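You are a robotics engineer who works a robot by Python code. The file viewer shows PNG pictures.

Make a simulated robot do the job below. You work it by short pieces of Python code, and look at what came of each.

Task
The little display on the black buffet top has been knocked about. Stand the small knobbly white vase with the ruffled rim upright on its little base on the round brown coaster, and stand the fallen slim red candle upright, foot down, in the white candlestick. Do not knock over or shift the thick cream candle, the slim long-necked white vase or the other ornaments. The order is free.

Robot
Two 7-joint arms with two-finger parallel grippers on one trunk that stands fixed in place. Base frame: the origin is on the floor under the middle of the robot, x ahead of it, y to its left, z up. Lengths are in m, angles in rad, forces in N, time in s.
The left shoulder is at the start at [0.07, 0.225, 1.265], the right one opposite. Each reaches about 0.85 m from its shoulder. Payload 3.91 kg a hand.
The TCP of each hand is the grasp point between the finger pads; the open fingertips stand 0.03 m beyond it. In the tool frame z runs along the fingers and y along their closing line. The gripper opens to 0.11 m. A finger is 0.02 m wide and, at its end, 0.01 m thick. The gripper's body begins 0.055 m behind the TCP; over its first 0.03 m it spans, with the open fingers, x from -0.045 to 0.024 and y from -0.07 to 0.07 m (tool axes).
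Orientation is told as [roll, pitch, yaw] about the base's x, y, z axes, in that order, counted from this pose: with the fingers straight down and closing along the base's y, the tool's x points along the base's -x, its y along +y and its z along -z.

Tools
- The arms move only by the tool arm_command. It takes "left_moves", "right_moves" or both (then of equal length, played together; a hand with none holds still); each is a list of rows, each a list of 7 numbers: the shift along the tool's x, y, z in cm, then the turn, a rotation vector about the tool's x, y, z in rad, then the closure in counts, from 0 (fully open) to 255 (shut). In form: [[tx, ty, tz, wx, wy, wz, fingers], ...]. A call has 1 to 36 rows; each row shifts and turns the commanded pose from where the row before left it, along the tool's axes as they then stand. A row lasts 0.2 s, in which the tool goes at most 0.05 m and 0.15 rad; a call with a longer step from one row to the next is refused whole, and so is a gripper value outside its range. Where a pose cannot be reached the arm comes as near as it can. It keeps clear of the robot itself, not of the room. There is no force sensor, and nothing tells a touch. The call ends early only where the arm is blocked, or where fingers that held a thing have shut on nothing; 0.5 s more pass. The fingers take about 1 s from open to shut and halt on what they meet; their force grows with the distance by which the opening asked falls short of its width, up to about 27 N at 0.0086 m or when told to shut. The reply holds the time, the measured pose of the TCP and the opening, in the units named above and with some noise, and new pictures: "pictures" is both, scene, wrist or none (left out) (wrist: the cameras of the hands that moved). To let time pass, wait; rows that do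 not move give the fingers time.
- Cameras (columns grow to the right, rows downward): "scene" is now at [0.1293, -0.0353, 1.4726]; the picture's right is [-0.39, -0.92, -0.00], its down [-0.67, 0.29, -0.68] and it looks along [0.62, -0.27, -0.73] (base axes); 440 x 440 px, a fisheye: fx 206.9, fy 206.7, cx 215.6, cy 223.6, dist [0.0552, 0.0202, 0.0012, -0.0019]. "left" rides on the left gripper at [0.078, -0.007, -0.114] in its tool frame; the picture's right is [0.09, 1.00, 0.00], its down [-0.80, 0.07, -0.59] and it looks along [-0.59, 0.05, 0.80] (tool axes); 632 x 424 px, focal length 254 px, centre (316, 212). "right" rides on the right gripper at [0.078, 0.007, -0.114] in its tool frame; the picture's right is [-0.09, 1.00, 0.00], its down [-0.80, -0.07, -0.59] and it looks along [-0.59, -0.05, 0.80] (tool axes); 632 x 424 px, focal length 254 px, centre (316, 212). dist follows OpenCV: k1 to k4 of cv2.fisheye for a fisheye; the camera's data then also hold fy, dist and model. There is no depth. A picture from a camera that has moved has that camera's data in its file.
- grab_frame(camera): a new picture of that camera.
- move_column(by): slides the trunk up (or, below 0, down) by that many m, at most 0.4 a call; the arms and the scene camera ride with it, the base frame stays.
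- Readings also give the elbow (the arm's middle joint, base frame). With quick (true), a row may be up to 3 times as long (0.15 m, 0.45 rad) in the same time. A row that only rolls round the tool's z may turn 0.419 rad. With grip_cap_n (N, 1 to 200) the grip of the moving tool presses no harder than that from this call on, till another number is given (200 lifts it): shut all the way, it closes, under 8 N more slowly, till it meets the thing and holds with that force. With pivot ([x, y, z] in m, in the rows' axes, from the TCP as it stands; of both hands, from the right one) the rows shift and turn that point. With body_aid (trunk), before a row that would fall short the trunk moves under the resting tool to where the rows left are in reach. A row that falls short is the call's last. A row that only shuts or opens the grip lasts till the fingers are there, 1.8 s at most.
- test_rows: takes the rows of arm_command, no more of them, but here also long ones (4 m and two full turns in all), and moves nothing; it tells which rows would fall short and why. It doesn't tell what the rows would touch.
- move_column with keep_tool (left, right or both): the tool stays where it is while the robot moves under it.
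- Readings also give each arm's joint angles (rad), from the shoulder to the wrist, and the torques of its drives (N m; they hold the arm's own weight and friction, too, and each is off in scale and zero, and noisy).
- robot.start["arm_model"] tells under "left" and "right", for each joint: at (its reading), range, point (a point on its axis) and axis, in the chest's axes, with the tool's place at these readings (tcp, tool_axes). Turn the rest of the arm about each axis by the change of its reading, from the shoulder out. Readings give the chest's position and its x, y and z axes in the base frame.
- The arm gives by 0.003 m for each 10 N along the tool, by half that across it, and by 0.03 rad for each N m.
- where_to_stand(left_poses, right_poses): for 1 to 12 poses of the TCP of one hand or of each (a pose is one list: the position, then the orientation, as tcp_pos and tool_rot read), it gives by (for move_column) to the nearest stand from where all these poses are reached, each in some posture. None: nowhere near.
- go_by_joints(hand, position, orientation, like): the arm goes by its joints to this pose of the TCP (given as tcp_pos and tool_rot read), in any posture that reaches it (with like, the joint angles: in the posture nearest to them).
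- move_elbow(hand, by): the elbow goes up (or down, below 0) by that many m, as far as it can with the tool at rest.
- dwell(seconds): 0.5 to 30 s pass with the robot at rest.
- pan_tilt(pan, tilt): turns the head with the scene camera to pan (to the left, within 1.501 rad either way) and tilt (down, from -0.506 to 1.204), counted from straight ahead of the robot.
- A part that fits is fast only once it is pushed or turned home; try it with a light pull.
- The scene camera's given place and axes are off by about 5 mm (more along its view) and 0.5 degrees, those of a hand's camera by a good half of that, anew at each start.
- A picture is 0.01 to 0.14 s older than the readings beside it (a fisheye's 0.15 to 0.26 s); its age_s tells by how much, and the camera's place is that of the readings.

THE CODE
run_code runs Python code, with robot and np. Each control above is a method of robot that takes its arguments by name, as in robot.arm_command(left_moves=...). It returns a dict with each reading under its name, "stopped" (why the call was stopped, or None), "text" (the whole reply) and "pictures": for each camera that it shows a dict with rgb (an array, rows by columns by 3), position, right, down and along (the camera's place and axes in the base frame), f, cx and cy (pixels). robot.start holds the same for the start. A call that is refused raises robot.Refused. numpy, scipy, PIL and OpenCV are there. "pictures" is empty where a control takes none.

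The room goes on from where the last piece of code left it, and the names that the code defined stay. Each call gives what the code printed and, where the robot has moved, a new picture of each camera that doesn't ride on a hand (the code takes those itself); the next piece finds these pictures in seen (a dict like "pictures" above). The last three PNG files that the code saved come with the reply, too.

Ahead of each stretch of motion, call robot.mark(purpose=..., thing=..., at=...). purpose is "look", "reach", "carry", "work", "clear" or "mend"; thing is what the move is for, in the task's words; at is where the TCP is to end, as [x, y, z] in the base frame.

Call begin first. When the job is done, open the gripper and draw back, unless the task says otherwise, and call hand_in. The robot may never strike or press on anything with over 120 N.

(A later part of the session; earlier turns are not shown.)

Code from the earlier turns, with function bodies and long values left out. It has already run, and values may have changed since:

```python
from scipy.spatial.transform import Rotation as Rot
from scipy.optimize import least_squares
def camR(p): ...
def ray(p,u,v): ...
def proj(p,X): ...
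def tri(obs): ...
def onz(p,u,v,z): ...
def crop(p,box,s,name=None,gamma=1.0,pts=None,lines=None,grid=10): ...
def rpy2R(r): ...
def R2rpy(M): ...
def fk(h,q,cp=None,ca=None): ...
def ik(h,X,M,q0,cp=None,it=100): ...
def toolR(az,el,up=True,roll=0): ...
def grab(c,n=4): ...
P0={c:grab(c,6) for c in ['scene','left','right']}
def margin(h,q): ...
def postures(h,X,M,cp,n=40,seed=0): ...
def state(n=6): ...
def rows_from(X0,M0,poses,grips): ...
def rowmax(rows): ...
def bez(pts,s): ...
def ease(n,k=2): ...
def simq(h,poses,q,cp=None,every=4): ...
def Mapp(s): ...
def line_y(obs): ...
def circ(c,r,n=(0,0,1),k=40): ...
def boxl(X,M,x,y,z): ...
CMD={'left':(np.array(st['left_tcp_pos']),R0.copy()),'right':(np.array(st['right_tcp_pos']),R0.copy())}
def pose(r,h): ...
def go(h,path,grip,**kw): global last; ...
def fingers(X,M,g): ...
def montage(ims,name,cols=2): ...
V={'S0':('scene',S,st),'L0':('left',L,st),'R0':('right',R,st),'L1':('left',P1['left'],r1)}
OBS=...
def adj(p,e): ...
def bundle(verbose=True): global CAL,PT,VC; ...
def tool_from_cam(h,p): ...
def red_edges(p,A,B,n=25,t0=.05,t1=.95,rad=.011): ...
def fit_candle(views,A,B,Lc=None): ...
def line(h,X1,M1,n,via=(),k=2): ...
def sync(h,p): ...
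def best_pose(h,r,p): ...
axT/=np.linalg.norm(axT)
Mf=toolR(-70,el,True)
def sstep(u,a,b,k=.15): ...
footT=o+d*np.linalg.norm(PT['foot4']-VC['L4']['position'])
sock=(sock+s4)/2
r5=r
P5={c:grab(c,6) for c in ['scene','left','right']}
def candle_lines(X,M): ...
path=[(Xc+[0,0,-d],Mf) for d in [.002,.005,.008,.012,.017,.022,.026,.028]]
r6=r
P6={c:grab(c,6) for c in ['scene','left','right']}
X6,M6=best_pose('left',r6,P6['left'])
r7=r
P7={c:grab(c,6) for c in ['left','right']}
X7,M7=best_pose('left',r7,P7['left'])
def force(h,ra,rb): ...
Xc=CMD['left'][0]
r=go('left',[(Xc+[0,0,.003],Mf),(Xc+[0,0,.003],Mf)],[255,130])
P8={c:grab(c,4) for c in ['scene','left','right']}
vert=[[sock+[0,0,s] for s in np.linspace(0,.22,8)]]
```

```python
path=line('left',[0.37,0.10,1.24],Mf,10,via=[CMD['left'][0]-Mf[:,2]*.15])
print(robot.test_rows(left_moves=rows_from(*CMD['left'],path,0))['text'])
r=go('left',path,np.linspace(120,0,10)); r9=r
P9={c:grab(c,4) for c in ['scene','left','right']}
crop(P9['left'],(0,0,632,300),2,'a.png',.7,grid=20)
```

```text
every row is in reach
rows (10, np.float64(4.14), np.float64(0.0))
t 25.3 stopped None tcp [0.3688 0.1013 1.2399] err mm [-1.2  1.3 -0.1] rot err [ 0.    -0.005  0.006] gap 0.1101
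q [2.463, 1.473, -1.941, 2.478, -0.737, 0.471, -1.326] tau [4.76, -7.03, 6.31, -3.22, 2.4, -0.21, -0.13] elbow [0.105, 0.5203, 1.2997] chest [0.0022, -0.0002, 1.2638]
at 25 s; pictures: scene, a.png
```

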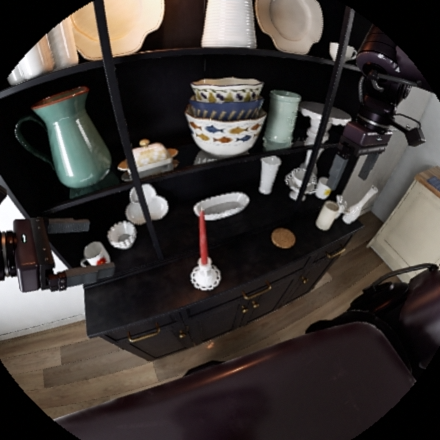

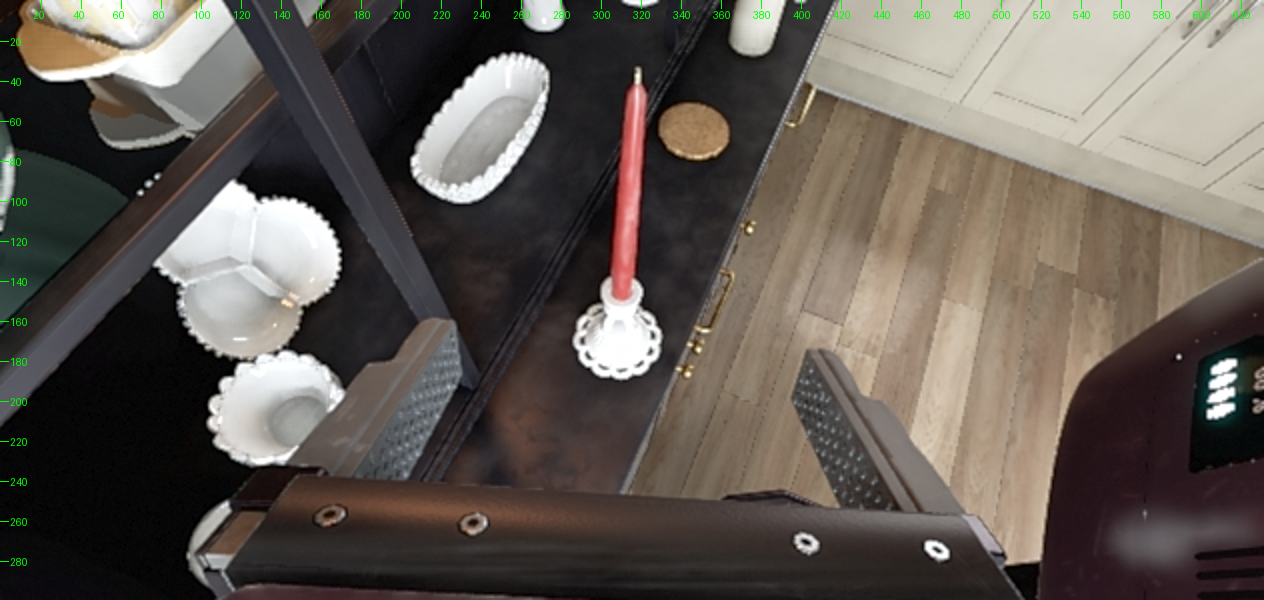

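```python
robot.mark(purpose='reach',thing='small knobbly white vase',at=[0.49,-0.79,0.89])
r=robot.move_column(by=-0.24); r10=r; print(r['text'])
P10={c:grab(c,6) for c in ['scene','left','right']}
crop(P10['right'],(0,170,200,300),7,'a.png',1.0)
crop(P10['scene'],(280,120,410,220),10,'b.png',0.8)
crop(P10['left'],(300,0,460,80),8,'c.png',.8)
```

```text
time: 28.9
left_tcp_pos: [0.3684, 0.1002, 0.9986]
left_tool_rot: [-0.009, 0.982, 1.918]
left_finger_gap: 0.1101
left_joint angles: [2.524, 1.471, -2.007, 2.478, -0.728, 0.471, -1.326]
left_joint torques: [4.85, -6.71, 6.32, -3.19, 2.41, -0.26, -0.23]
left_elbow: [0.1018, 0.5242, 1.0604]
right_tcp_pos: [0.3261, -0.4254, 1.0409]
right_tool_rot: [0.002, -0.003, 0.001]
right_finger_gap: 0.1096
right_joint angles: [0.26, 2.56, -0.068, 1.902, -1.463, 0.99, 1.787]
right_joint torques: [5.9, 7.37, 4.72, -5.86, 0.07, -0.08, 0.05]
right_elbow: [0.0258, -0.3912, 1.2746]
trunk travel left (down, up): [-0.52, 0.42]
chest position: [0.0009, 0.001, 1.0256]
chest axes: [[1.0, 0.0, -0.002], [0.0, 1.0, 0.0001], [0.002, -0.0001, 1.0]]
head pan, tilt: [-0.405, 0.82]
at 29 s; pictures: scene, a.png, b.png, c.png
```

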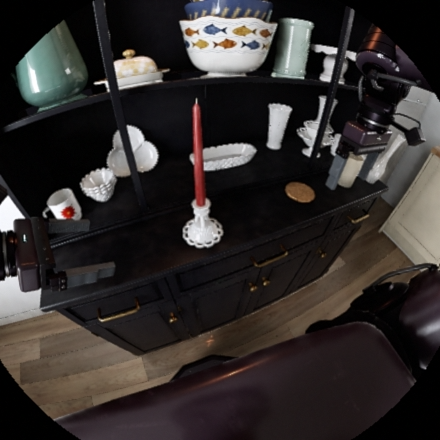

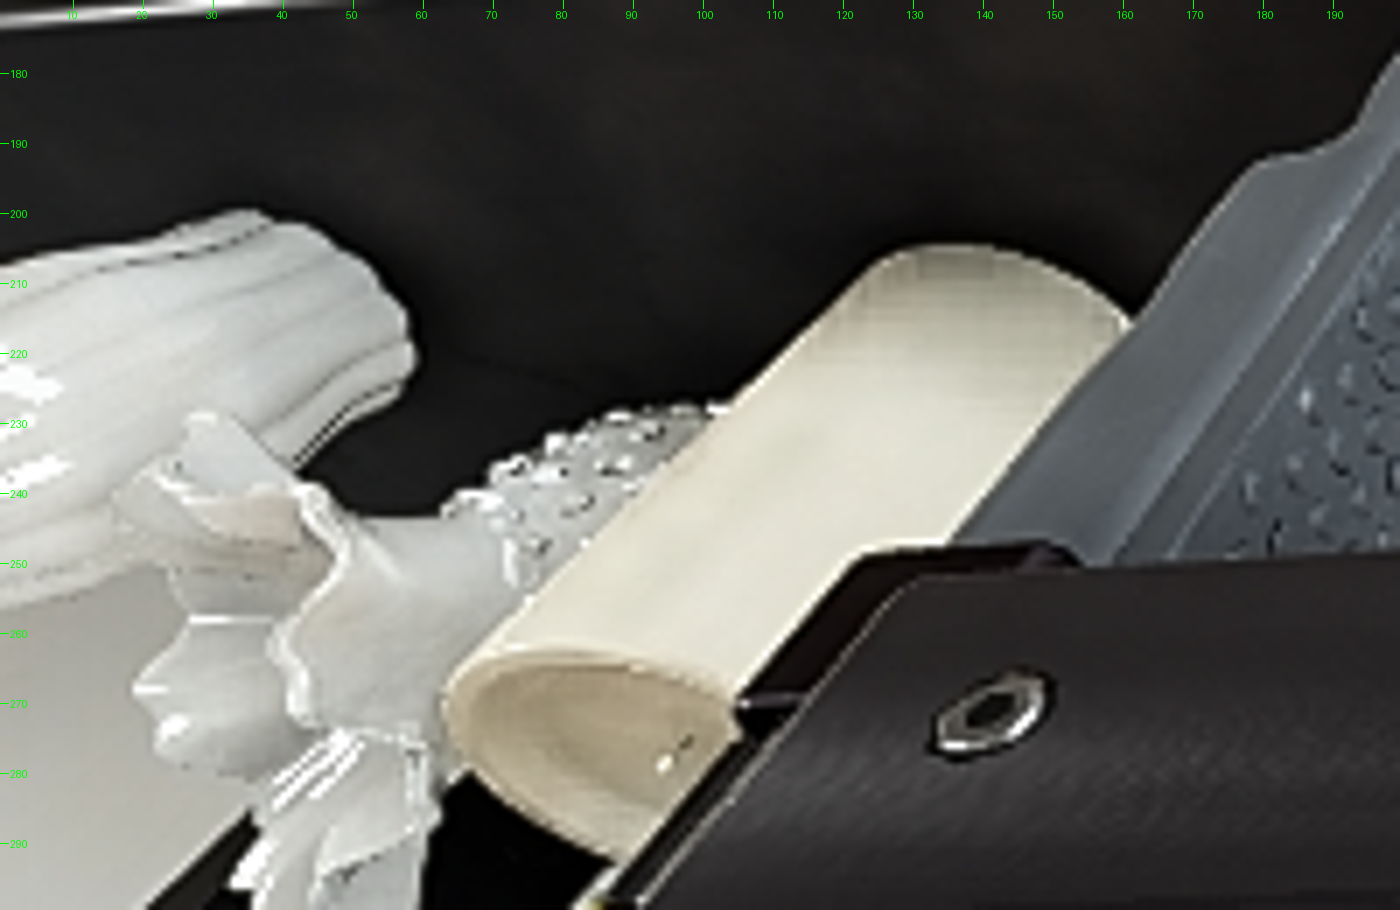

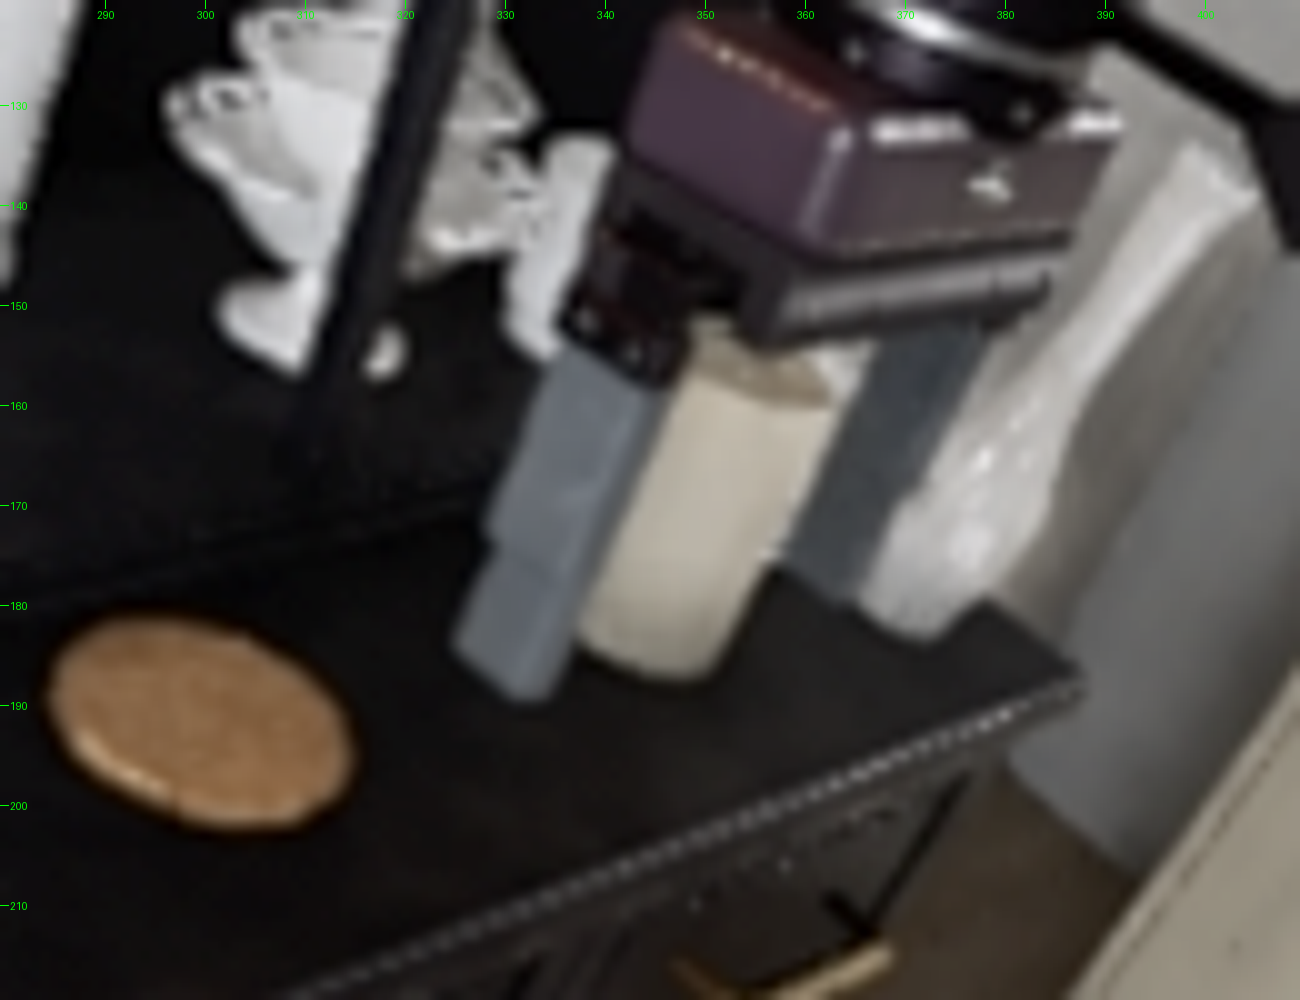

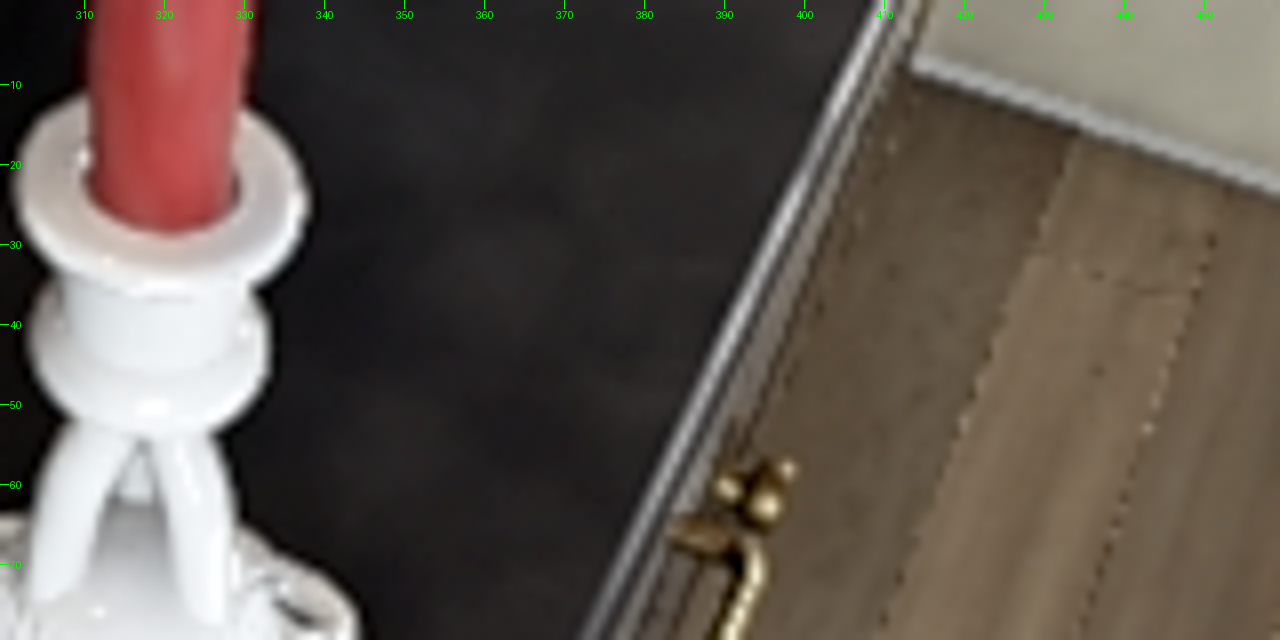

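```python
crop(P10['right'],(0,190,170,340),8,'a.png',1.3)
crop(P10['right'],(0,0,632,424),2,'b.png',.7,grid=20)
Ra=adj(P0['right'],CAL['right']);Rb=adj(P10['right'],CAL['right']);Sa=adj(P0['scene'],CAL['scene']);Sb=adj(P10['scene'],CAL['scene'])
print('cream top',tri([(Ra,179,180.3),(Rb,88,278),(Sa,331.3,205.8),(Sb,355.5,155.5)]))
print('slim top',tri([(Ra,30.5,186),(Sa,374,188),(Sb,402,136.5)]))
print('rim a',tri([(Ra,134,153.5),(Rb,28,229)]))
print('rim b',tri([(Ra,147,157),(Rb,43,239)]))
print('rim c',tri([(Ra,146,169),(Rb,39,262)]))
print('rim d',tri([(Ra,156.5,179),(Rb,59,275)]))
print('rim e',tri([(Ra,125,181),(Rb,19,268)]))
print('corner',tri([(Ra,85.5,121.5),(Sa,364,225),(Sb,388.5,187)]))
```

```text
cream top (array([ 0.4756, -0.7092,  0.9535]), [[-0.7, -0.5], [3.8, 0.9], [0.9, 0.1], [-0.5, 0.0]])
slim top (array([ 0.4124, -0.8699,  1.055 ]), [[-0.9, -1.1], [0.4, 0.1], [-0.8, -0.4]])
rim a (array([ 0.436 , -0.8121,  0.8976]), [[-0.3, -0.3], [0.6, 0.4]])
rim b (array([ 0.4375, -0.7734,  0.9186]), [[-0.3, -0.2], [0.5, 0.3]])
rim c (array([ 0.4527, -0.7693,  0.9423]), [[0.0, 0.0], [-0.1, -0.0]])
rim d (array([ 0.4742, -0.757 ,  0.9453]), [[-0.0, -0.0], [0.1, 0.0]])
rim e (array([ 0.4866, -0.8477,  0.9172]), [[-0.3, -0.3], [0.6, 0.3]])
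corner (array([ 0.3807, -0.9314,  0.8325]), [[-0.7, -0.3], [-0.1, 0.2], [-0.1, -0.3]])
at 29 s; pictures: a.png, b.png
```

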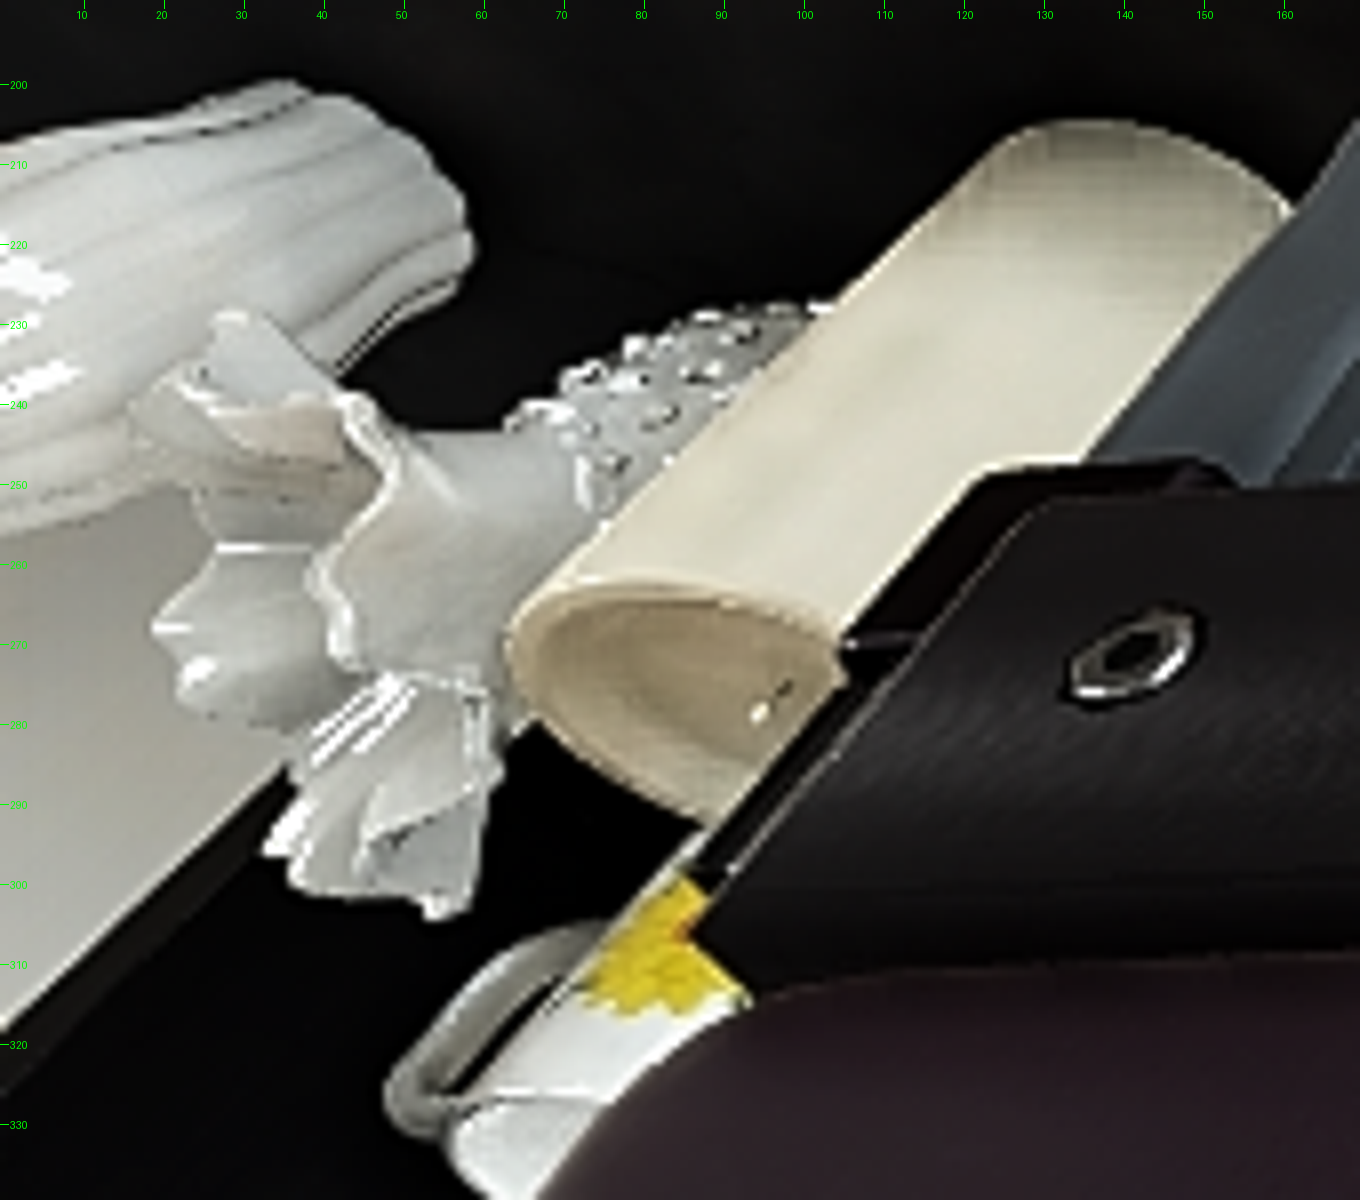

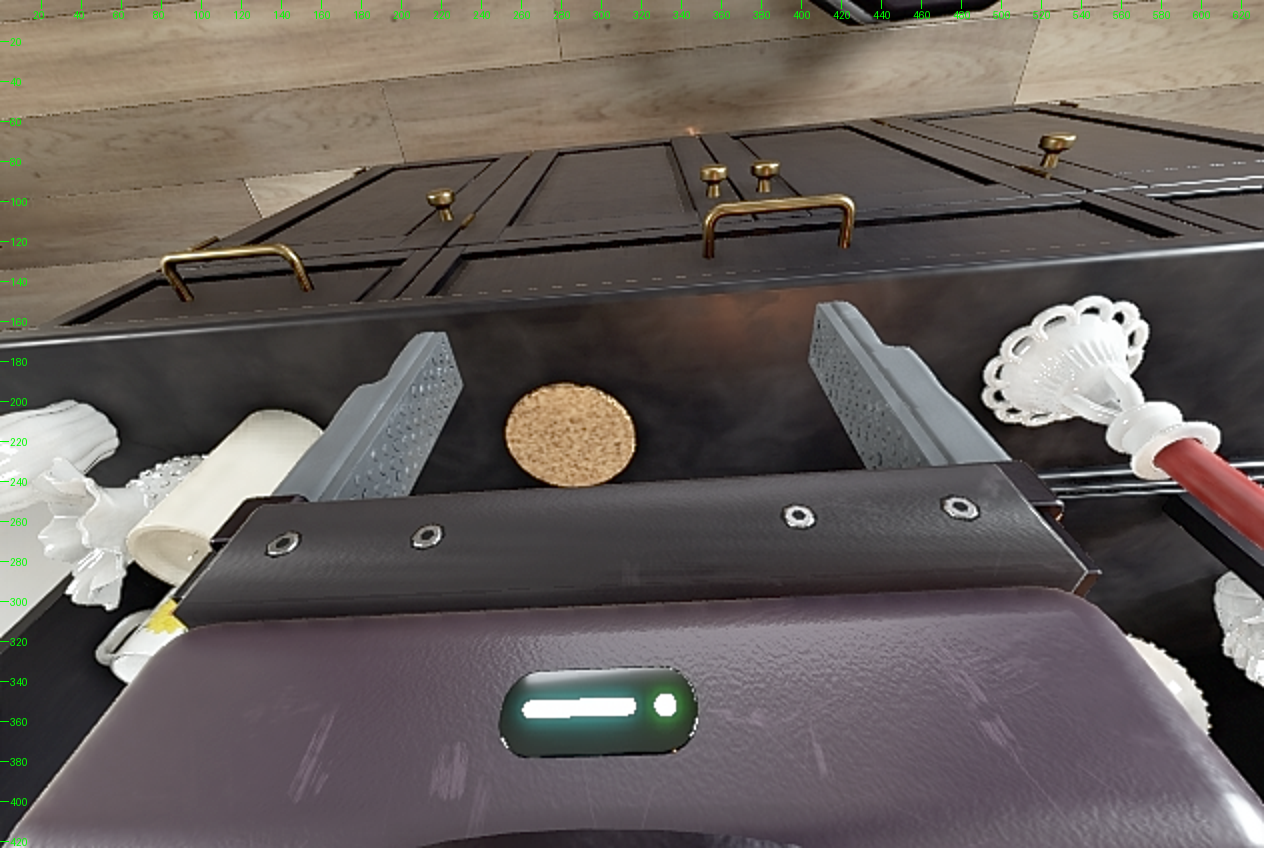

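```python
cp1=np.array(r10['chest position'])
for name,X,M in [('pre',[0.33,-0.76,0.94],toolR(-12,15,True,0)),('g+',[0.475,-0.785,0.9],toolR(-10,0,True,25)),('g+dn',[0.475,-0.785,0.9],toolR(-10,0,False,25)),('place',[0.48,-0.487,0.915],toolR(0,20,True,0)),('place-30',[0.48,-0.487,0.915],toolR(-30,20,True,0))]:
    print(name,M[:,0])
    for q in postures('right',X,M,cp1,40)[:8:2]:
        print('  ',q.round(2),margin('right',q).min().round(2),fk('right',q,cp1)[2][3].round(2))
```

```text
pre [ 0.2532 -0.0538  0.9659]
   [-0.77  0.91  1.51  1.4  -1.01  0.22 -2.24] 0.39 [-0.05 -0.47  0.9 ]
   [ 0.37  2.19 -1.56  1.41  0.94  0.27 -0.9 ] 0.38 [ 0.01 -0.48  1.17]
   [ 0.73  2.2  -1.59  1.47  0.64  0.41 -1.1 ] 0.36 [-0.04 -0.48  1.15]
   [ 0.82  2.21 -1.6   1.48  0.55  0.44 -1.17] 0.36 [-0.05 -0.47  1.14]
g+ [-0.0734 -0.4162  0.9063]
   [-0.07  1.02  0.85  0.96 -0.75  0.35 -2.09] 0.72 [ 0.07 -0.49  0.88]
   [ 0.9   1.64 -1.61  0.96  0.76  0.34 -0.68] 0.71 [ 0.07 -0.52  1.03]
   [ 0.68  1.64 -1.43  0.95  0.79  0.32 -0.65] 0.68 [ 0.07 -0.52  1.03]
   [ 0.63  1.64 -1.38  0.95  0.79  0.32 -0.65] 0.67 [ 0.07 -0.52  1.03]
g+dn [ 0.0734  0.4162 -0.9063]
   [-0.3   1.1   0.77  1.03 -0.47  0.47  1.32] 0.85 [ 0.04 -0.5   0.9 ]
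   [ 1.56  0.72  1.82  0.93  0.84 -1.41 -2.18] 0.6 [ 0.28 -0.43  1.02]
   [ 1.39  0.59  1.92  1.05 -0.37 -1.49 -1.05] 0.52 [ 0.3  -0.4   0.98]
   [ 0.62  1.64 -1.38  0.95  0.79  0.32  2.5 ] 0.5 [ 0.07 -0.52  1.03]
place [0.342  0.     0.9397]
   [-0.38  0.78  0.95  2.08 -0.99 -0.28 -1.94] 0.43 [ 0.   -0.44  0.83]
   [-0.27  0.72  0.93  2.07 -1.08 -0.32 -1.98] 0.39 [ 0.02 -0.43  0.82]
   [ 0.59  2.17 -1.09  2.13  0.22 -0.08 -1.32] 0.38 [-0.01 -0.48  1.16]
   [ 0.5   2.19 -1.05  2.13  0.27 -0.09 -1.29] 0.37 [-0.   -0.48  1.17]
place-30 [ 0.2962 -0.171   0.9397]
   [-0.19  0.6   0.67  2.26 -0.67 -1.04 -2.01] 0.25 [ 0.04 -0.4   0.79]
   [-0.05  0.36  0.68  2.27 -0.62 -1.1  -2.33] 0.25 [ 0.07 -0.34  0.75]
   [ 2.45  2.07 -2.28  2.27 -0.6  -0.92 -1.48] 0.25 [-0.01 -0.49  0.92]
   [ 1.19  1.89 -1.28  2.28 -0.44 -0.83 -1.09] 0.24 [-0.   -0.51  1.06]
at 29 s; pictures: none, as the robot has not moved
```

```python
CMD['right']=best_pose('right',r10,P10['right']); CMD['left']=best_pose('left',r10,P10['left'])
Xs,Ms=CMD['right']; q0=np.array(r10['right_joint angles'])
Mp=toolR(-15,20,True,0); Xp=np.array([0.35,-0.745,1.04])
w=Rot.from_matrix(Mp@Ms.T).as_rotvec(); print(w,np.linalg.norm(w))
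for ww in [w,w*(1-2*np.pi/np.linalg.norm(w))]:
    path=[(bez([Xs,[.36,-.6,1.06],Xp],u),Rot.from_rotvec(ww*u).as_matrix()@Ms) for u in ease(26)]
    rows=rows_from(Xs,Ms,path,0); print(rowmax(rows))
    simq('right',path,q0,cp1,3)
    print(robot.test_rows(right_moves=rows)['text'])
```

```text
[-1.6773  0.2175  2.3904] 2.9282322752902794
(26, np.float64(1.47), np.float64(0.122))
2 [ 0.21  2.57 -0.07  1.87 -1.47  0.85  1.56] err 0.0044 elb [ 0.03 -0.39  1.28] w [ 0.32 -0.37  1.27] [ 0.33 -0.43  1.23] cam [ 0.24 -0.46  1.16]
5 [ 0.21  2.56 -0.09  1.87 -1.46  0.64  1.26] err 0.0000 elb [ 0.03 -0.39  1.27] w [ 0.32 -0.37  1.27] [ 0.33 -0.43  1.23] cam [ 0.25 -0.5   1.16]
8 [ 0.29  2.56 -0.18  1.93 -1.34  0.41  0.99] err 0.0000 elb [ 0.02 -0.39  1.27] w [ 0.3  -0.38  1.26] [ 0.32 -0.44  1.21] cam [ 0.26 -0.55  1.17]
11 [ 0.42  2.54 -0.33  2.   -1.18  0.18  0.67] err 0.0000 elb [-0.01 -0.4   1.26] w [ 0.27 -0.41  1.24] [ 0.29 -0.46  1.19] cam [ 0.27 -0.59  1.17]
14 [ 0.6   2.52 -0.55  2.04 -0.94 -0.01  0.25] err 0.0000 elb [-0.05 -0.4   1.23] w [ 0.23 -0.45  1.22] [ 0.26 -0.5   1.17] cam [ 0.28 -0.62  1.18]
17 [ 0.76  2.51 -0.82  2.02 -0.62 -0.06 -0.26] err 0.0000 elb [-0.08 -0.41  1.2 ] w [ 0.19 -0.5   1.19] [ 0.23 -0.55  1.14] cam [ 0.28 -0.65  1.18]
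20 [ 0.86  2.48 -1.05  1.89 -0.29  0.08 -0.74] err 0.0000 elb [-0.1  -0.42  1.18] w [ 0.15 -0.56  1.15] [ 0.2  -0.61  1.12] cam [ 0.28 -0.69  1.17]
23 [ 0.88  2.39 -1.19  1.67 -0.04  0.37 -1.11] err 0.0000 elb [-0.09 -0.44  1.16] w [ 0.13 -0.63  1.12] [ 0.18 -0.67  1.11] cam [ 0.28 -0.72  1.17]
25 [ 0.87  2.34 -1.22  1.57  0.03  0.48 -1.21] err 0.0000 elb [-0.08 -0.45  1.16] w [ 0.12 -0.65  1.12] [ 0.18 -0.7   1.1 ] cam [ 0.28 -0.73  1.17]
right hand would fall short: row 2, 3 (row 2: joint 2, 5 at its end (1 is at the shoulder); short by 0.01 m and 0.087 rad; another posture of the arm reaches the last pose; with body_aid the robot looks for a place from which the rows are in reach)
(26, np.float64(1.47), np.float64(0.14))
2 [ 0.22  2.51 -0.17  1.73 -1.47  1.08  1.84] err 0.0000 elb [ 0.03 -0.4   1.26] w [ 0.32 -0.42  1.28] [ 0.32 -0.48  1.23] cam [ 0.23 -0.45  1.15]
5 [ 0.2   2.43 -0.31  1.52 -1.47  1.23  1.98] err 0.0000 elb [ 0.04 -0.42  1.25] w [ 0.31 -0.51  1.27] [ 0.31 -0.56  1.22] cam [ 0.24 -0.49  1.15]
8 [ 0.25  2.3  -0.39  1.35 -1.47  1.32  2.21] err 0.0000 elb [ 0.04 -0.45  1.22] w [ 0.29 -0.58  1.26] [ 0.28 -0.63  1.2 ] cam [ 0.25 -0.52  1.16]
11 [ 0.46  2.13 -0.44  1.23 -1.47  1.24  2.55] err 0.0000 elb [ 0.02 -0.48  1.17] w [ 0.24 -0.64  1.24] [ 0.25 -0.68  1.18] cam [ 0.26 -0.55  1.16]
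14 [ 0.93  1.96 -0.61  1.18 -1.47  0.99  2.95] err 0.0001 elb [-0.01 -0.5   1.1 ] w [ 0.19 -0.68  1.22] [ 0.22 -0.7   1.15] cam [ 0.27 -0.59  1.16]
17 [ 0.58  1.9  -0.43  0.79 -1.47  1.16  3.  ] err 0.0496 elb [ 0.04 -0.51  1.11] w [ 0.18 -0.74  1.2 ] [ 0.19 -0.77  1.13] cam [ 0.27 -0.63  1.17]
20 [-0.85  1.91  0.11  0.04 -1.47  2.01  3.  ] err 0.0941 elb [ 0.16 -0.5   1.08] w [ 0.22 -0.77  1.15] [ 0.18 -0.81  1.1 ] cam [ 0.28 -0.67  1.17]
23 [-0.82  1.77  0.18  0.03 -1.47  2.01  3.  ] err 0.1761 elb [ 0.13 -0.51  1.05] w [ 0.16 -0.79  1.1 ] [ 0.12 -0.82  1.04] cam [ 0.28 -0.71  1.17]
25 [-0.82  1.72  0.21  0.03 -1.47  2.01  3.  ] err 0.2079 elb [ 0.12 -0.52  1.05] w [ 0.14 -0.8   1.08] [ 0.1  -0.82  1.02] cam [ 0.28 -0.73  1.17]
right hand would fall short: row 16, 17, 18, 19, 20, 21, 22, 23, 24, 25 (row 16: joint 5, 7 at its end (1 is at the shoulder); short by 0.004 m and 0.07 rad; another posture of the arm reaches the last pose; with body_aid the robot looks for a place from which the rows are in reach)
at 29 s; pictures: scene
```

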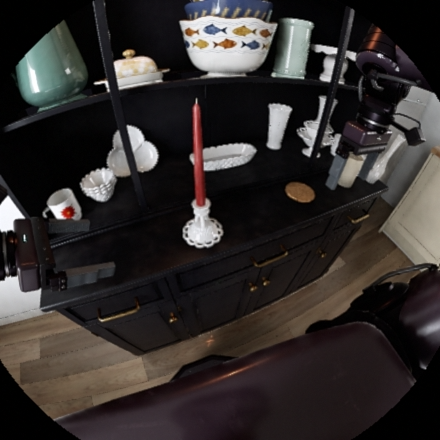

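```python
path=[(bez([Xs,[.33,-.68,1.04],Xp],u),Rot.from_rotvec(w*sstep(u,.02,1.06,.12)/sstep(1,.02,1.06,.12)).as_matrix()@Ms) for u in ease(25)]
rows=rows_from(Xs,Ms,path,0); print(rowmax(rows))
t=robot.test_rows(right_moves=rows)['text']; print(t)
if t.startswith('every'):
    r=go('right',path,0); r11=r
    P11={c:grab(c,6) for c in ['scene','right']}
    crop(P11['right'],(0,0,632,424),2,'a.png',.7,grid=20)
    crop(P11['right'],(230,90,480,250),6,'b.png',1.2,grid=10)
    crop(P11['scene'],(300,70,440,220),8,'c.png',.5,grid=10)
```

```text
(25, np.float64(2.1), np.float64(0.141))
right hand would fall short: row 4 (row 4: joint 2, 5 at its end (1 is at the shoulder); short by 0.01 m and 0.052 rad; another posture of the arm reaches the last pose; with body_aid the robot looks for a place from which the rows are in reach)
at 29 s; pictures: scene
```

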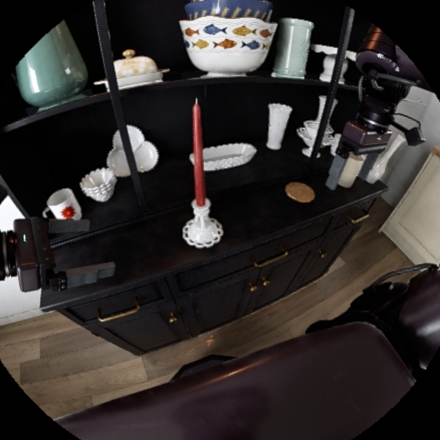

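```python
q1,e=ik('right',Xp,Mp,[0.85,2.25,-1.4,1.55,0.25,0.45,-1.15],cp1); print(q1,e)
for u in np.linspace(0,1,11):
    t,T,pts,_=fk('right',q0+(q1-q0)*u,cp1); print(round(u,1),t.round(3),'z',T[:,2].round(2),'fing',(t+T@[0,.07,.03]).round(2),(t+T@[0,-.07,.03]).round(2),'elb',pts[3].round(2))
```

```text
[ 0.7716  2.3665 -1.2395  1.5716  0.1503  0.474  -1.1314] 0.0001350954848689963
0.0 [ 0.322 -0.423  1.042] z [ 0.  0. -1.] fing [ 0.32 -0.35  1.01] [ 0.32 -0.49  1.01] elb [ 0.02 -0.39  1.27]
0.1 [ 0.339 -0.455  1.039] z [ 0.12  0.01 -0.99] fing [ 0.32 -0.39  1.01] [ 0.36 -0.52  1.01] elb [ 0.01 -0.39  1.27]
0.2 [ 0.354 -0.489  1.037] z [ 0.24  0.02 -0.97] fing [ 0.32 -0.43  1.  ] [ 0.4  -0.55  1.02] elb [ 0.   -0.4   1.26]
0.3 [ 0.367 -0.523  1.036] z [ 0.36  0.01 -0.93] fing [ 0.33 -0.48  0.99] [ 0.43 -0.56  1.03] elb [-0.01 -0.41  1.25]
0.4 [ 0.376 -0.557  1.036] z [ 0.47 -0.   -0.88] fing [ 0.33 -0.53  0.98] [ 0.45 -0.58  1.04] elb [-0.02 -0.41  1.24]
0.5 [ 0.382 -0.592  1.037] z [ 0.58 -0.03 -0.82] fing [ 0.34 -0.59  0.97] [ 0.46 -0.6   1.05] elb [-0.03 -0.42  1.23]
0.6 [ 0.384 -0.626  1.038] z [ 0.67 -0.06 -0.74] fing [ 0.35 -0.64  0.97] [ 0.45 -0.61  1.06] elb [-0.04 -0.42  1.22]
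0.7 [ 0.381 -0.659  1.039] z [ 0.75 -0.1  -0.65] fing [ 0.36 -0.7   0.98] [ 0.45 -0.63  1.06] elb [-0.05 -0.43  1.21]
0.8 [ 0.375 -0.691  1.04 ] z [ 0.82 -0.15 -0.55] fing [ 0.37 -0.75  0.99] [ 0.43 -0.64  1.06] elb [-0.05 -0.44  1.2 ]
0.9 [ 0.364 -0.719  1.04 ] z [ 0.87 -0.19 -0.45] fing [ 0.37 -0.79  1.01] [ 0.41 -0.66  1.05] elb [-0.06 -0.44  1.19]
1.0 [ 0.35  -0.745  1.04 ] z [ 0.91 -0.24 -0.34] fing [ 0.36 -0.82  1.03] [ 0.4  -0.68  1.03] elb [-0.07 -0.44  1.17]
at 29 s; pictures: none, as the robot has not moved
```

```python
r=robot.go_by_joints(hand='right',position=Xp.tolist(),orientation=R2rpy(Mp).tolist(),like=q1.tolist()); r11=r; print(r['text'])
CMD['right']=(Xp,Mp)
P11={c:grab(c,6) for c in ['scene','right']}
crop(P11['right'],(0,0,632,424),2,'a.png',.7,grid=20)
crop(P11['right'],(230,90,480,250),6,'b.png',1.2,grid=10)
crop(P11['scene'],(300,70,440,220),8,'c.png',.5,grid=10)
```

```text
time: 33.1
left_tcp_pos: [0.3688, 0.0992, 0.9992]
left_tool_rot: [-0.009, 0.982, 1.918]
left_finger_gap: 0.1101
left_joint angles: [2.522, 1.468, -2.007, 2.475, -0.728, 0.471, -1.326]
left_joint torques: [5.28, -7.08, 6.64, -3.2, 2.26, -0.15, -0.15]
left_elbow: [0.1018, 0.5242, 1.0604]
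right_tcp_pos: [0.3501, -0.7443, 1.0407]
right_tool_rot: [-0.017, 1.222, 2.865]
right_finger_gap: 0.1096
right_joint angles: [0.78, 2.389, -1.243, 1.595, 0.15, 0.473, -1.124]
right_joint torques: [-0.02, 11.32, 9.35, -4.63, 1.5, -0.42, 0.04]
right_elbow: [-0.0707, -0.4444, 1.1778]
trunk travel left (down, up): [-0.52, 0.42]
chest position: [0.0017, -0.002, 1.0244]
chest axes: [[1.0, 0.0, -0.0014], [0.0, 1.0, 0.001], [0.0014, -0.001, 1.0]]
head pan, tilt: [-0.405, 0.82]
at 33 s; pictures: scene, a.png, b.png, c.png
```

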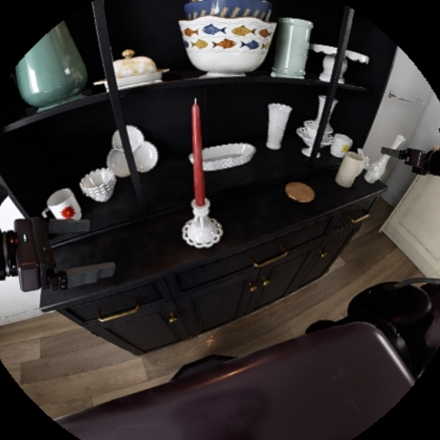

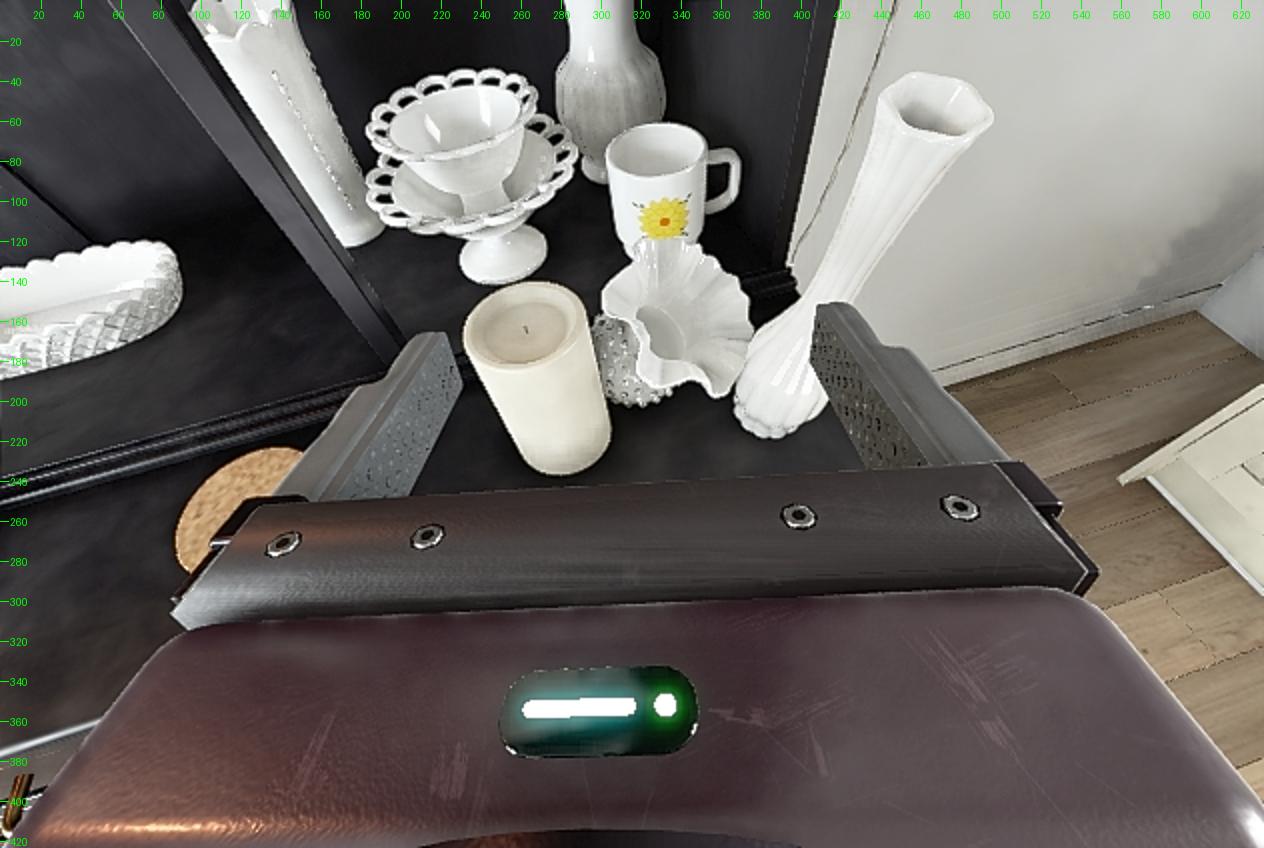

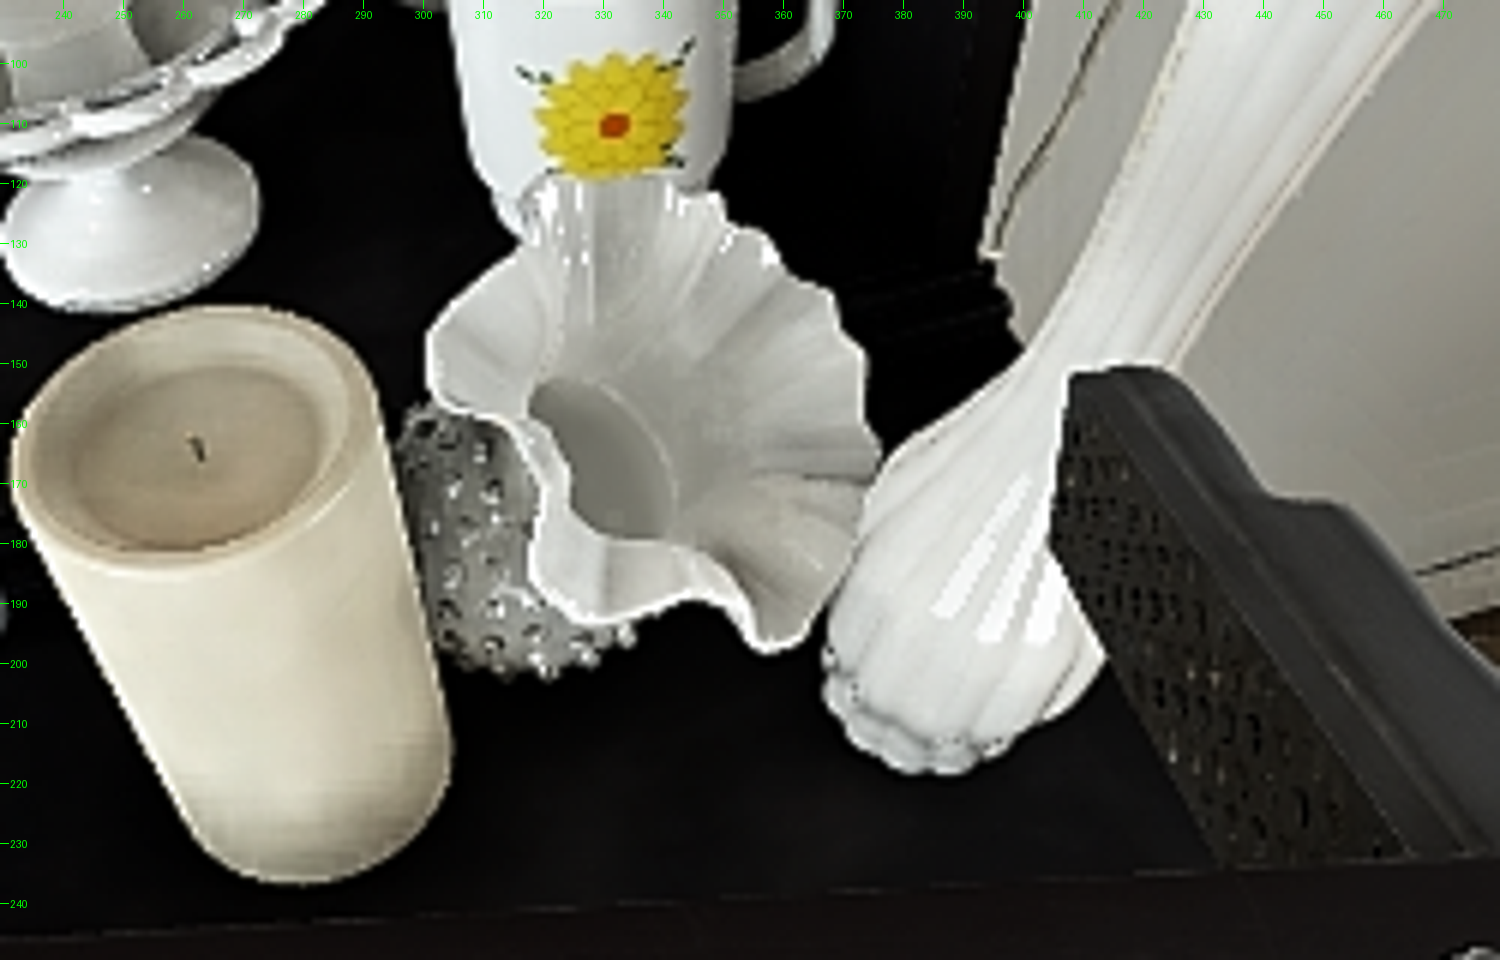

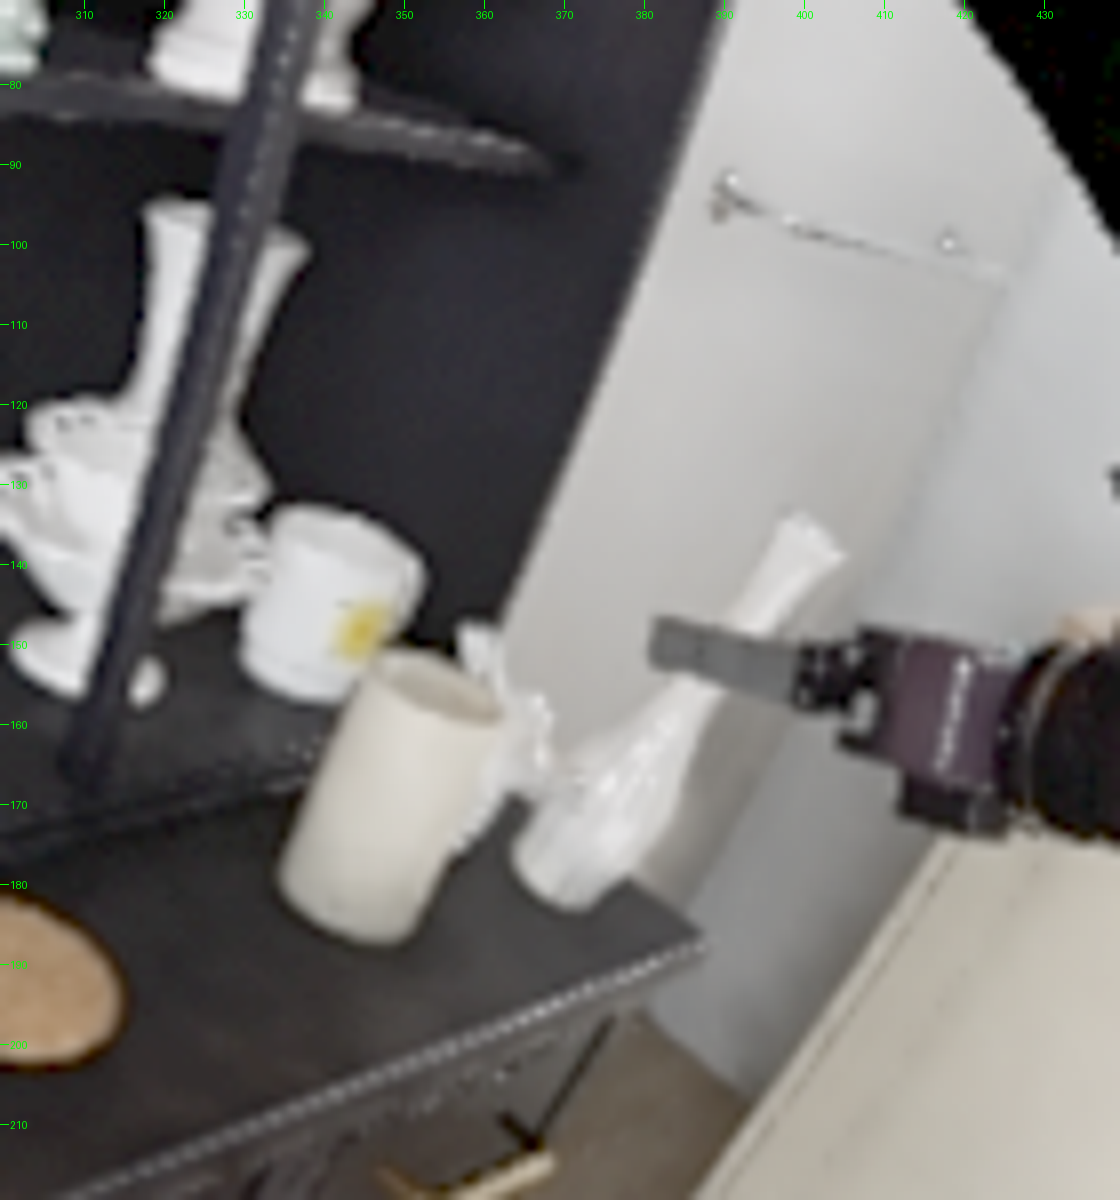

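```python
V['R10']=('right',P10['right'],r10);V['R11']=('right',P11['right'],r11);V['S11']=('scene',P11['scene'],r11)
OBS['coaster'].update({'R10':(285.3,218.3),'S11':(299.6,191.2)})
OBS['cream'].update({'R11':(262,160.7),'S11':(354.3,155.3)})
OBS['slim'].update({'R11':(467.3,52),'S11':(401.8,136.6)})
OBS['cornR']['S11']=(387.5,186.8)
OBS['base']['R10']=(532.5,180.5);OBS['sock']['R10']=(587.5,225.5)
bundle(True)
RIM={'R11':[(300.5,147),(301,154),(305,158),(313,160),(319,165),(322,172),(320,180),(318,186),(322,191),(329,193.5),(337,192),(345,189),(351,191),(355,197),(359,198.5),(364,196),(368,188),(372,180),(374,172),(376.5,166),(373.5,158),(374,149),(369,143),(368,138.5),(361,135),(358,128.5),(351,126),(349,121.5),(342,120),(333,119),(322,119),(318,122),(317,130),(309,135),(303,141)],
'R10':[(21,236),(24,238.5),(28,240),(36,240),(43,239),(47,244),(49,249),(45,255),(39,262),(41,267),(42,272),(49,274),(58,275),(59,283),(58,289),(50,292),(45,295),(46,299),(53,303),(16,242),(23,250),(26,257),(19,268),(22,276),(27,279),(28,229),(25,232)],
'R0':[(134,153.5),(136,156),(141,157),(147,157),(149,162),(146,168),(147,174),(151,177.5),(156.5,179),(156,187),(150,190),(146,194),(147,199),(149,202),(143,201),(134,197),(133,192),(127,187),(125,181),(127.5,175),(127,170),(125,165),(127,159)]}
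def frame(ax):
    ax=np.array(ax,float);ax/=np.linalg.norm(ax); a=np.cross([0,1,0],ax);a/=np.linalg.norm(a); return np.c_[a,np.cross(ax,a),ax]
def rimcurve(x,n,k=500):
    F=frame([x[3],x[4],1]); t=np.linspace(0,2*np.pi,k); c=np.cos(n*t+x[8]); rr=x[5]+x[6]*c
    return x[:3]+np.c_[rr*np.cos(t),rr*np.sin(t),x[7]*c]@F.T
def d2curve(uv,C):
    uv=np.array(uv,float); A=C[:-1];D=C[1:]-A; t=np.clip(((uv[:,None]-A)*D).sum(-1)/((D*D).sum(-1)+1e-12),0,1)
    return np.linalg.norm(uv[:,None]-(A+t[...,None]*D),axis=-1).min(1)
best=[]
for n in [5,6,7,8]:
    for ph in np.arange(0,6.2,1.05):
        f=lambda x:np.concatenate([d2curve(RIM[v],proj(VC[v],rimcurve(x,n,150))) for v in RIM])
        o=least_squares(f,[.477,-.80,.927,-.45,-.5,.047,-.002,.005,ph],x_scale=[.001]*3+[.02]*2+[.001]*3+[.1],loss='soft_l1',max_nfev=40)
        best.append((o.cost,n,o.x))
best.sort(key=lambda b:b[0])
for b in best[:6]: print(round(b[0],1),b[1],b[2])
_,nr,xr=best[0]; vax=frame([xr[3],xr[4],1])[:,2]; print(vax,np.degrees(np.arccos(vax[2])))
ls=[rimcurve(xr,nr),[xr[:3],xr[:3]-vax*.11]]
montage([crop(VC['R11'],(280,105,390,215),6,None,1.2,lines=ls),crop(VC['R10'],(5,205,115,315),6,None,1.2,lines=ls),crop(VC['R0'],(115,140,190,215),9,None,1.2,lines=ls),crop(VC['S0'],(315,180,360,225),15,None,1.2,lines=ls)],'a.png')
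```

```text
cost 26.700122992716857 finger [0.0098 0.0292]
scene [-0.002  -0.0026 -0.0053  0.0013 -0.0009 -0.0029]
left [ 0.0007 -0.0013 -0.0021  0.0026 -0.0005  0.0022]
right [ 0.0013  0.0005  0.0053 -0.0099 -0.0011 -0.0052]
sock [ 0.4586 -0.1344  0.9342] sd [0.6 0.8 1. ] {'S0': [0.0, -0.1], 'L0': [0.1, 0.1], 'R0': [-0.1, 0.0], 'L1': [-0.2, -0.1], 'L4': [-0.1, 0.1], 'R4': [-0.1, -0.0], 'R10': [0.3, -0.1]}
base [ 0.4582 -0.1338  0.8381] sd [0.7 0.9 1.2] {'S0': [0.1, -0.2], 'L0': [0.4, 0.3], 'R0': [-0.3, 0.1], 'L1': [-0.1, 0.3], 'L2': [-0.2, 0.4], 'R10': [-2.2, 0.5]}
coaster [ 0.4939 -0.4873  0.841 ] sd [1.3 1.  1.7] {'S0': [0.2, 0.1], 'L0': [-0.3, -0.3], 'R0': [0.1, -0.4], 'L1': [1.4, -0.2], 'R10': [0.1, 0.1], 'S11': [-0.0, -0.2]}
foot [0.4683 0.0054 0.8459] sd [0.9 1.5 1.3] {'S0': [-0.9, 0.2], 'L0': [0.5, -0.3], 'R0': [-0.4, -0.5], 'L1': [-0.1, 0.6], 'L2': [0.4, -0.2]}
wick [0.4927 0.2456 0.8555] sd [2.9 4.3 7.9] {'S0': [-0.0, -0.0], 'L0': [-0.0, -0.0]}
post [ 0.5707 -0.0003  0.8596] sd [0.9 1.4 1.2] {'L0': [-0.3, 1.1], 'R0': [0.3, 0.2], 'L1': [-0.1, -0.1], 'L2': [-0.3, -0.1]}
cornL [0.3853 0.3051 0.8357] sd [ 2.4  6.9 11.1] {'S0': [0.2, 0.0], 'L0': [0.1, 0.1]}
cornR [ 0.3853 -0.9324  0.8322] sd [3.3 7.9 7.4] {'S0': [-0.6, 0.2], 'R0': [-0.0, 0.2], 'S11': [0.6, 0.1]}
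cream [ 0.4837 -0.7137  0.9494] sd [1.9 1.  2.1] {'S0': [0.2, -0.2], 'R0': [-0.5, 1.1], 'R11': [-0.2, 0.4], 'S11': [-0.1, 0.6]}
slim [ 0.4147 -0.8663  1.0574] sd [2.7 3.  2. ] {'S0': [0.1, 0.2], 'R0': [0.7, -0.7], 'R11': [0.3, -0.2], 'S11': [-0.5, -0.6]}
foot4 [ 0.384  -0.1372  0.9594] sd [0.8 1.  1.8] {'L4': [0.1, -0.1], 'R4': [0.0, 0.2], 'S4': [-0.1, 0.5]}
31.1 6 [ 0.4783 -0.8057  0.9296 -0.5343 -0.5382  0.0479 -0.0051  0.0066  1.8721]
31.1 6 [ 0.4783 -0.8057  0.9296 -0.5343 -0.5382  0.0479 -0.0051  0.0066  1.8721]
31.1 6 [ 0.4783 -0.8057  0.9296 -0.5343 -0.5382  0.0479 -0.0051  0.0066  1.8721]
31.1 6 [ 0.4783 -0.8057  0.9296 -0.5341 -0.5374  0.0478 -0.0051  0.0065  1.8745]
31.1 6 [ 0.4783 -0.8057  0.9296 -0.5341 -0.5375  0.0479 -0.0051  0.0065  1.8747]
31.1 6 [ 0.4783 -0.8057  0.9295 -0.534  -0.537   0.0478  0.0051 -0.0066  5.0114]
[-0.4257 -0.4288  0.7968] 37.17493423498378
at 33 s; pictures: a.png
```

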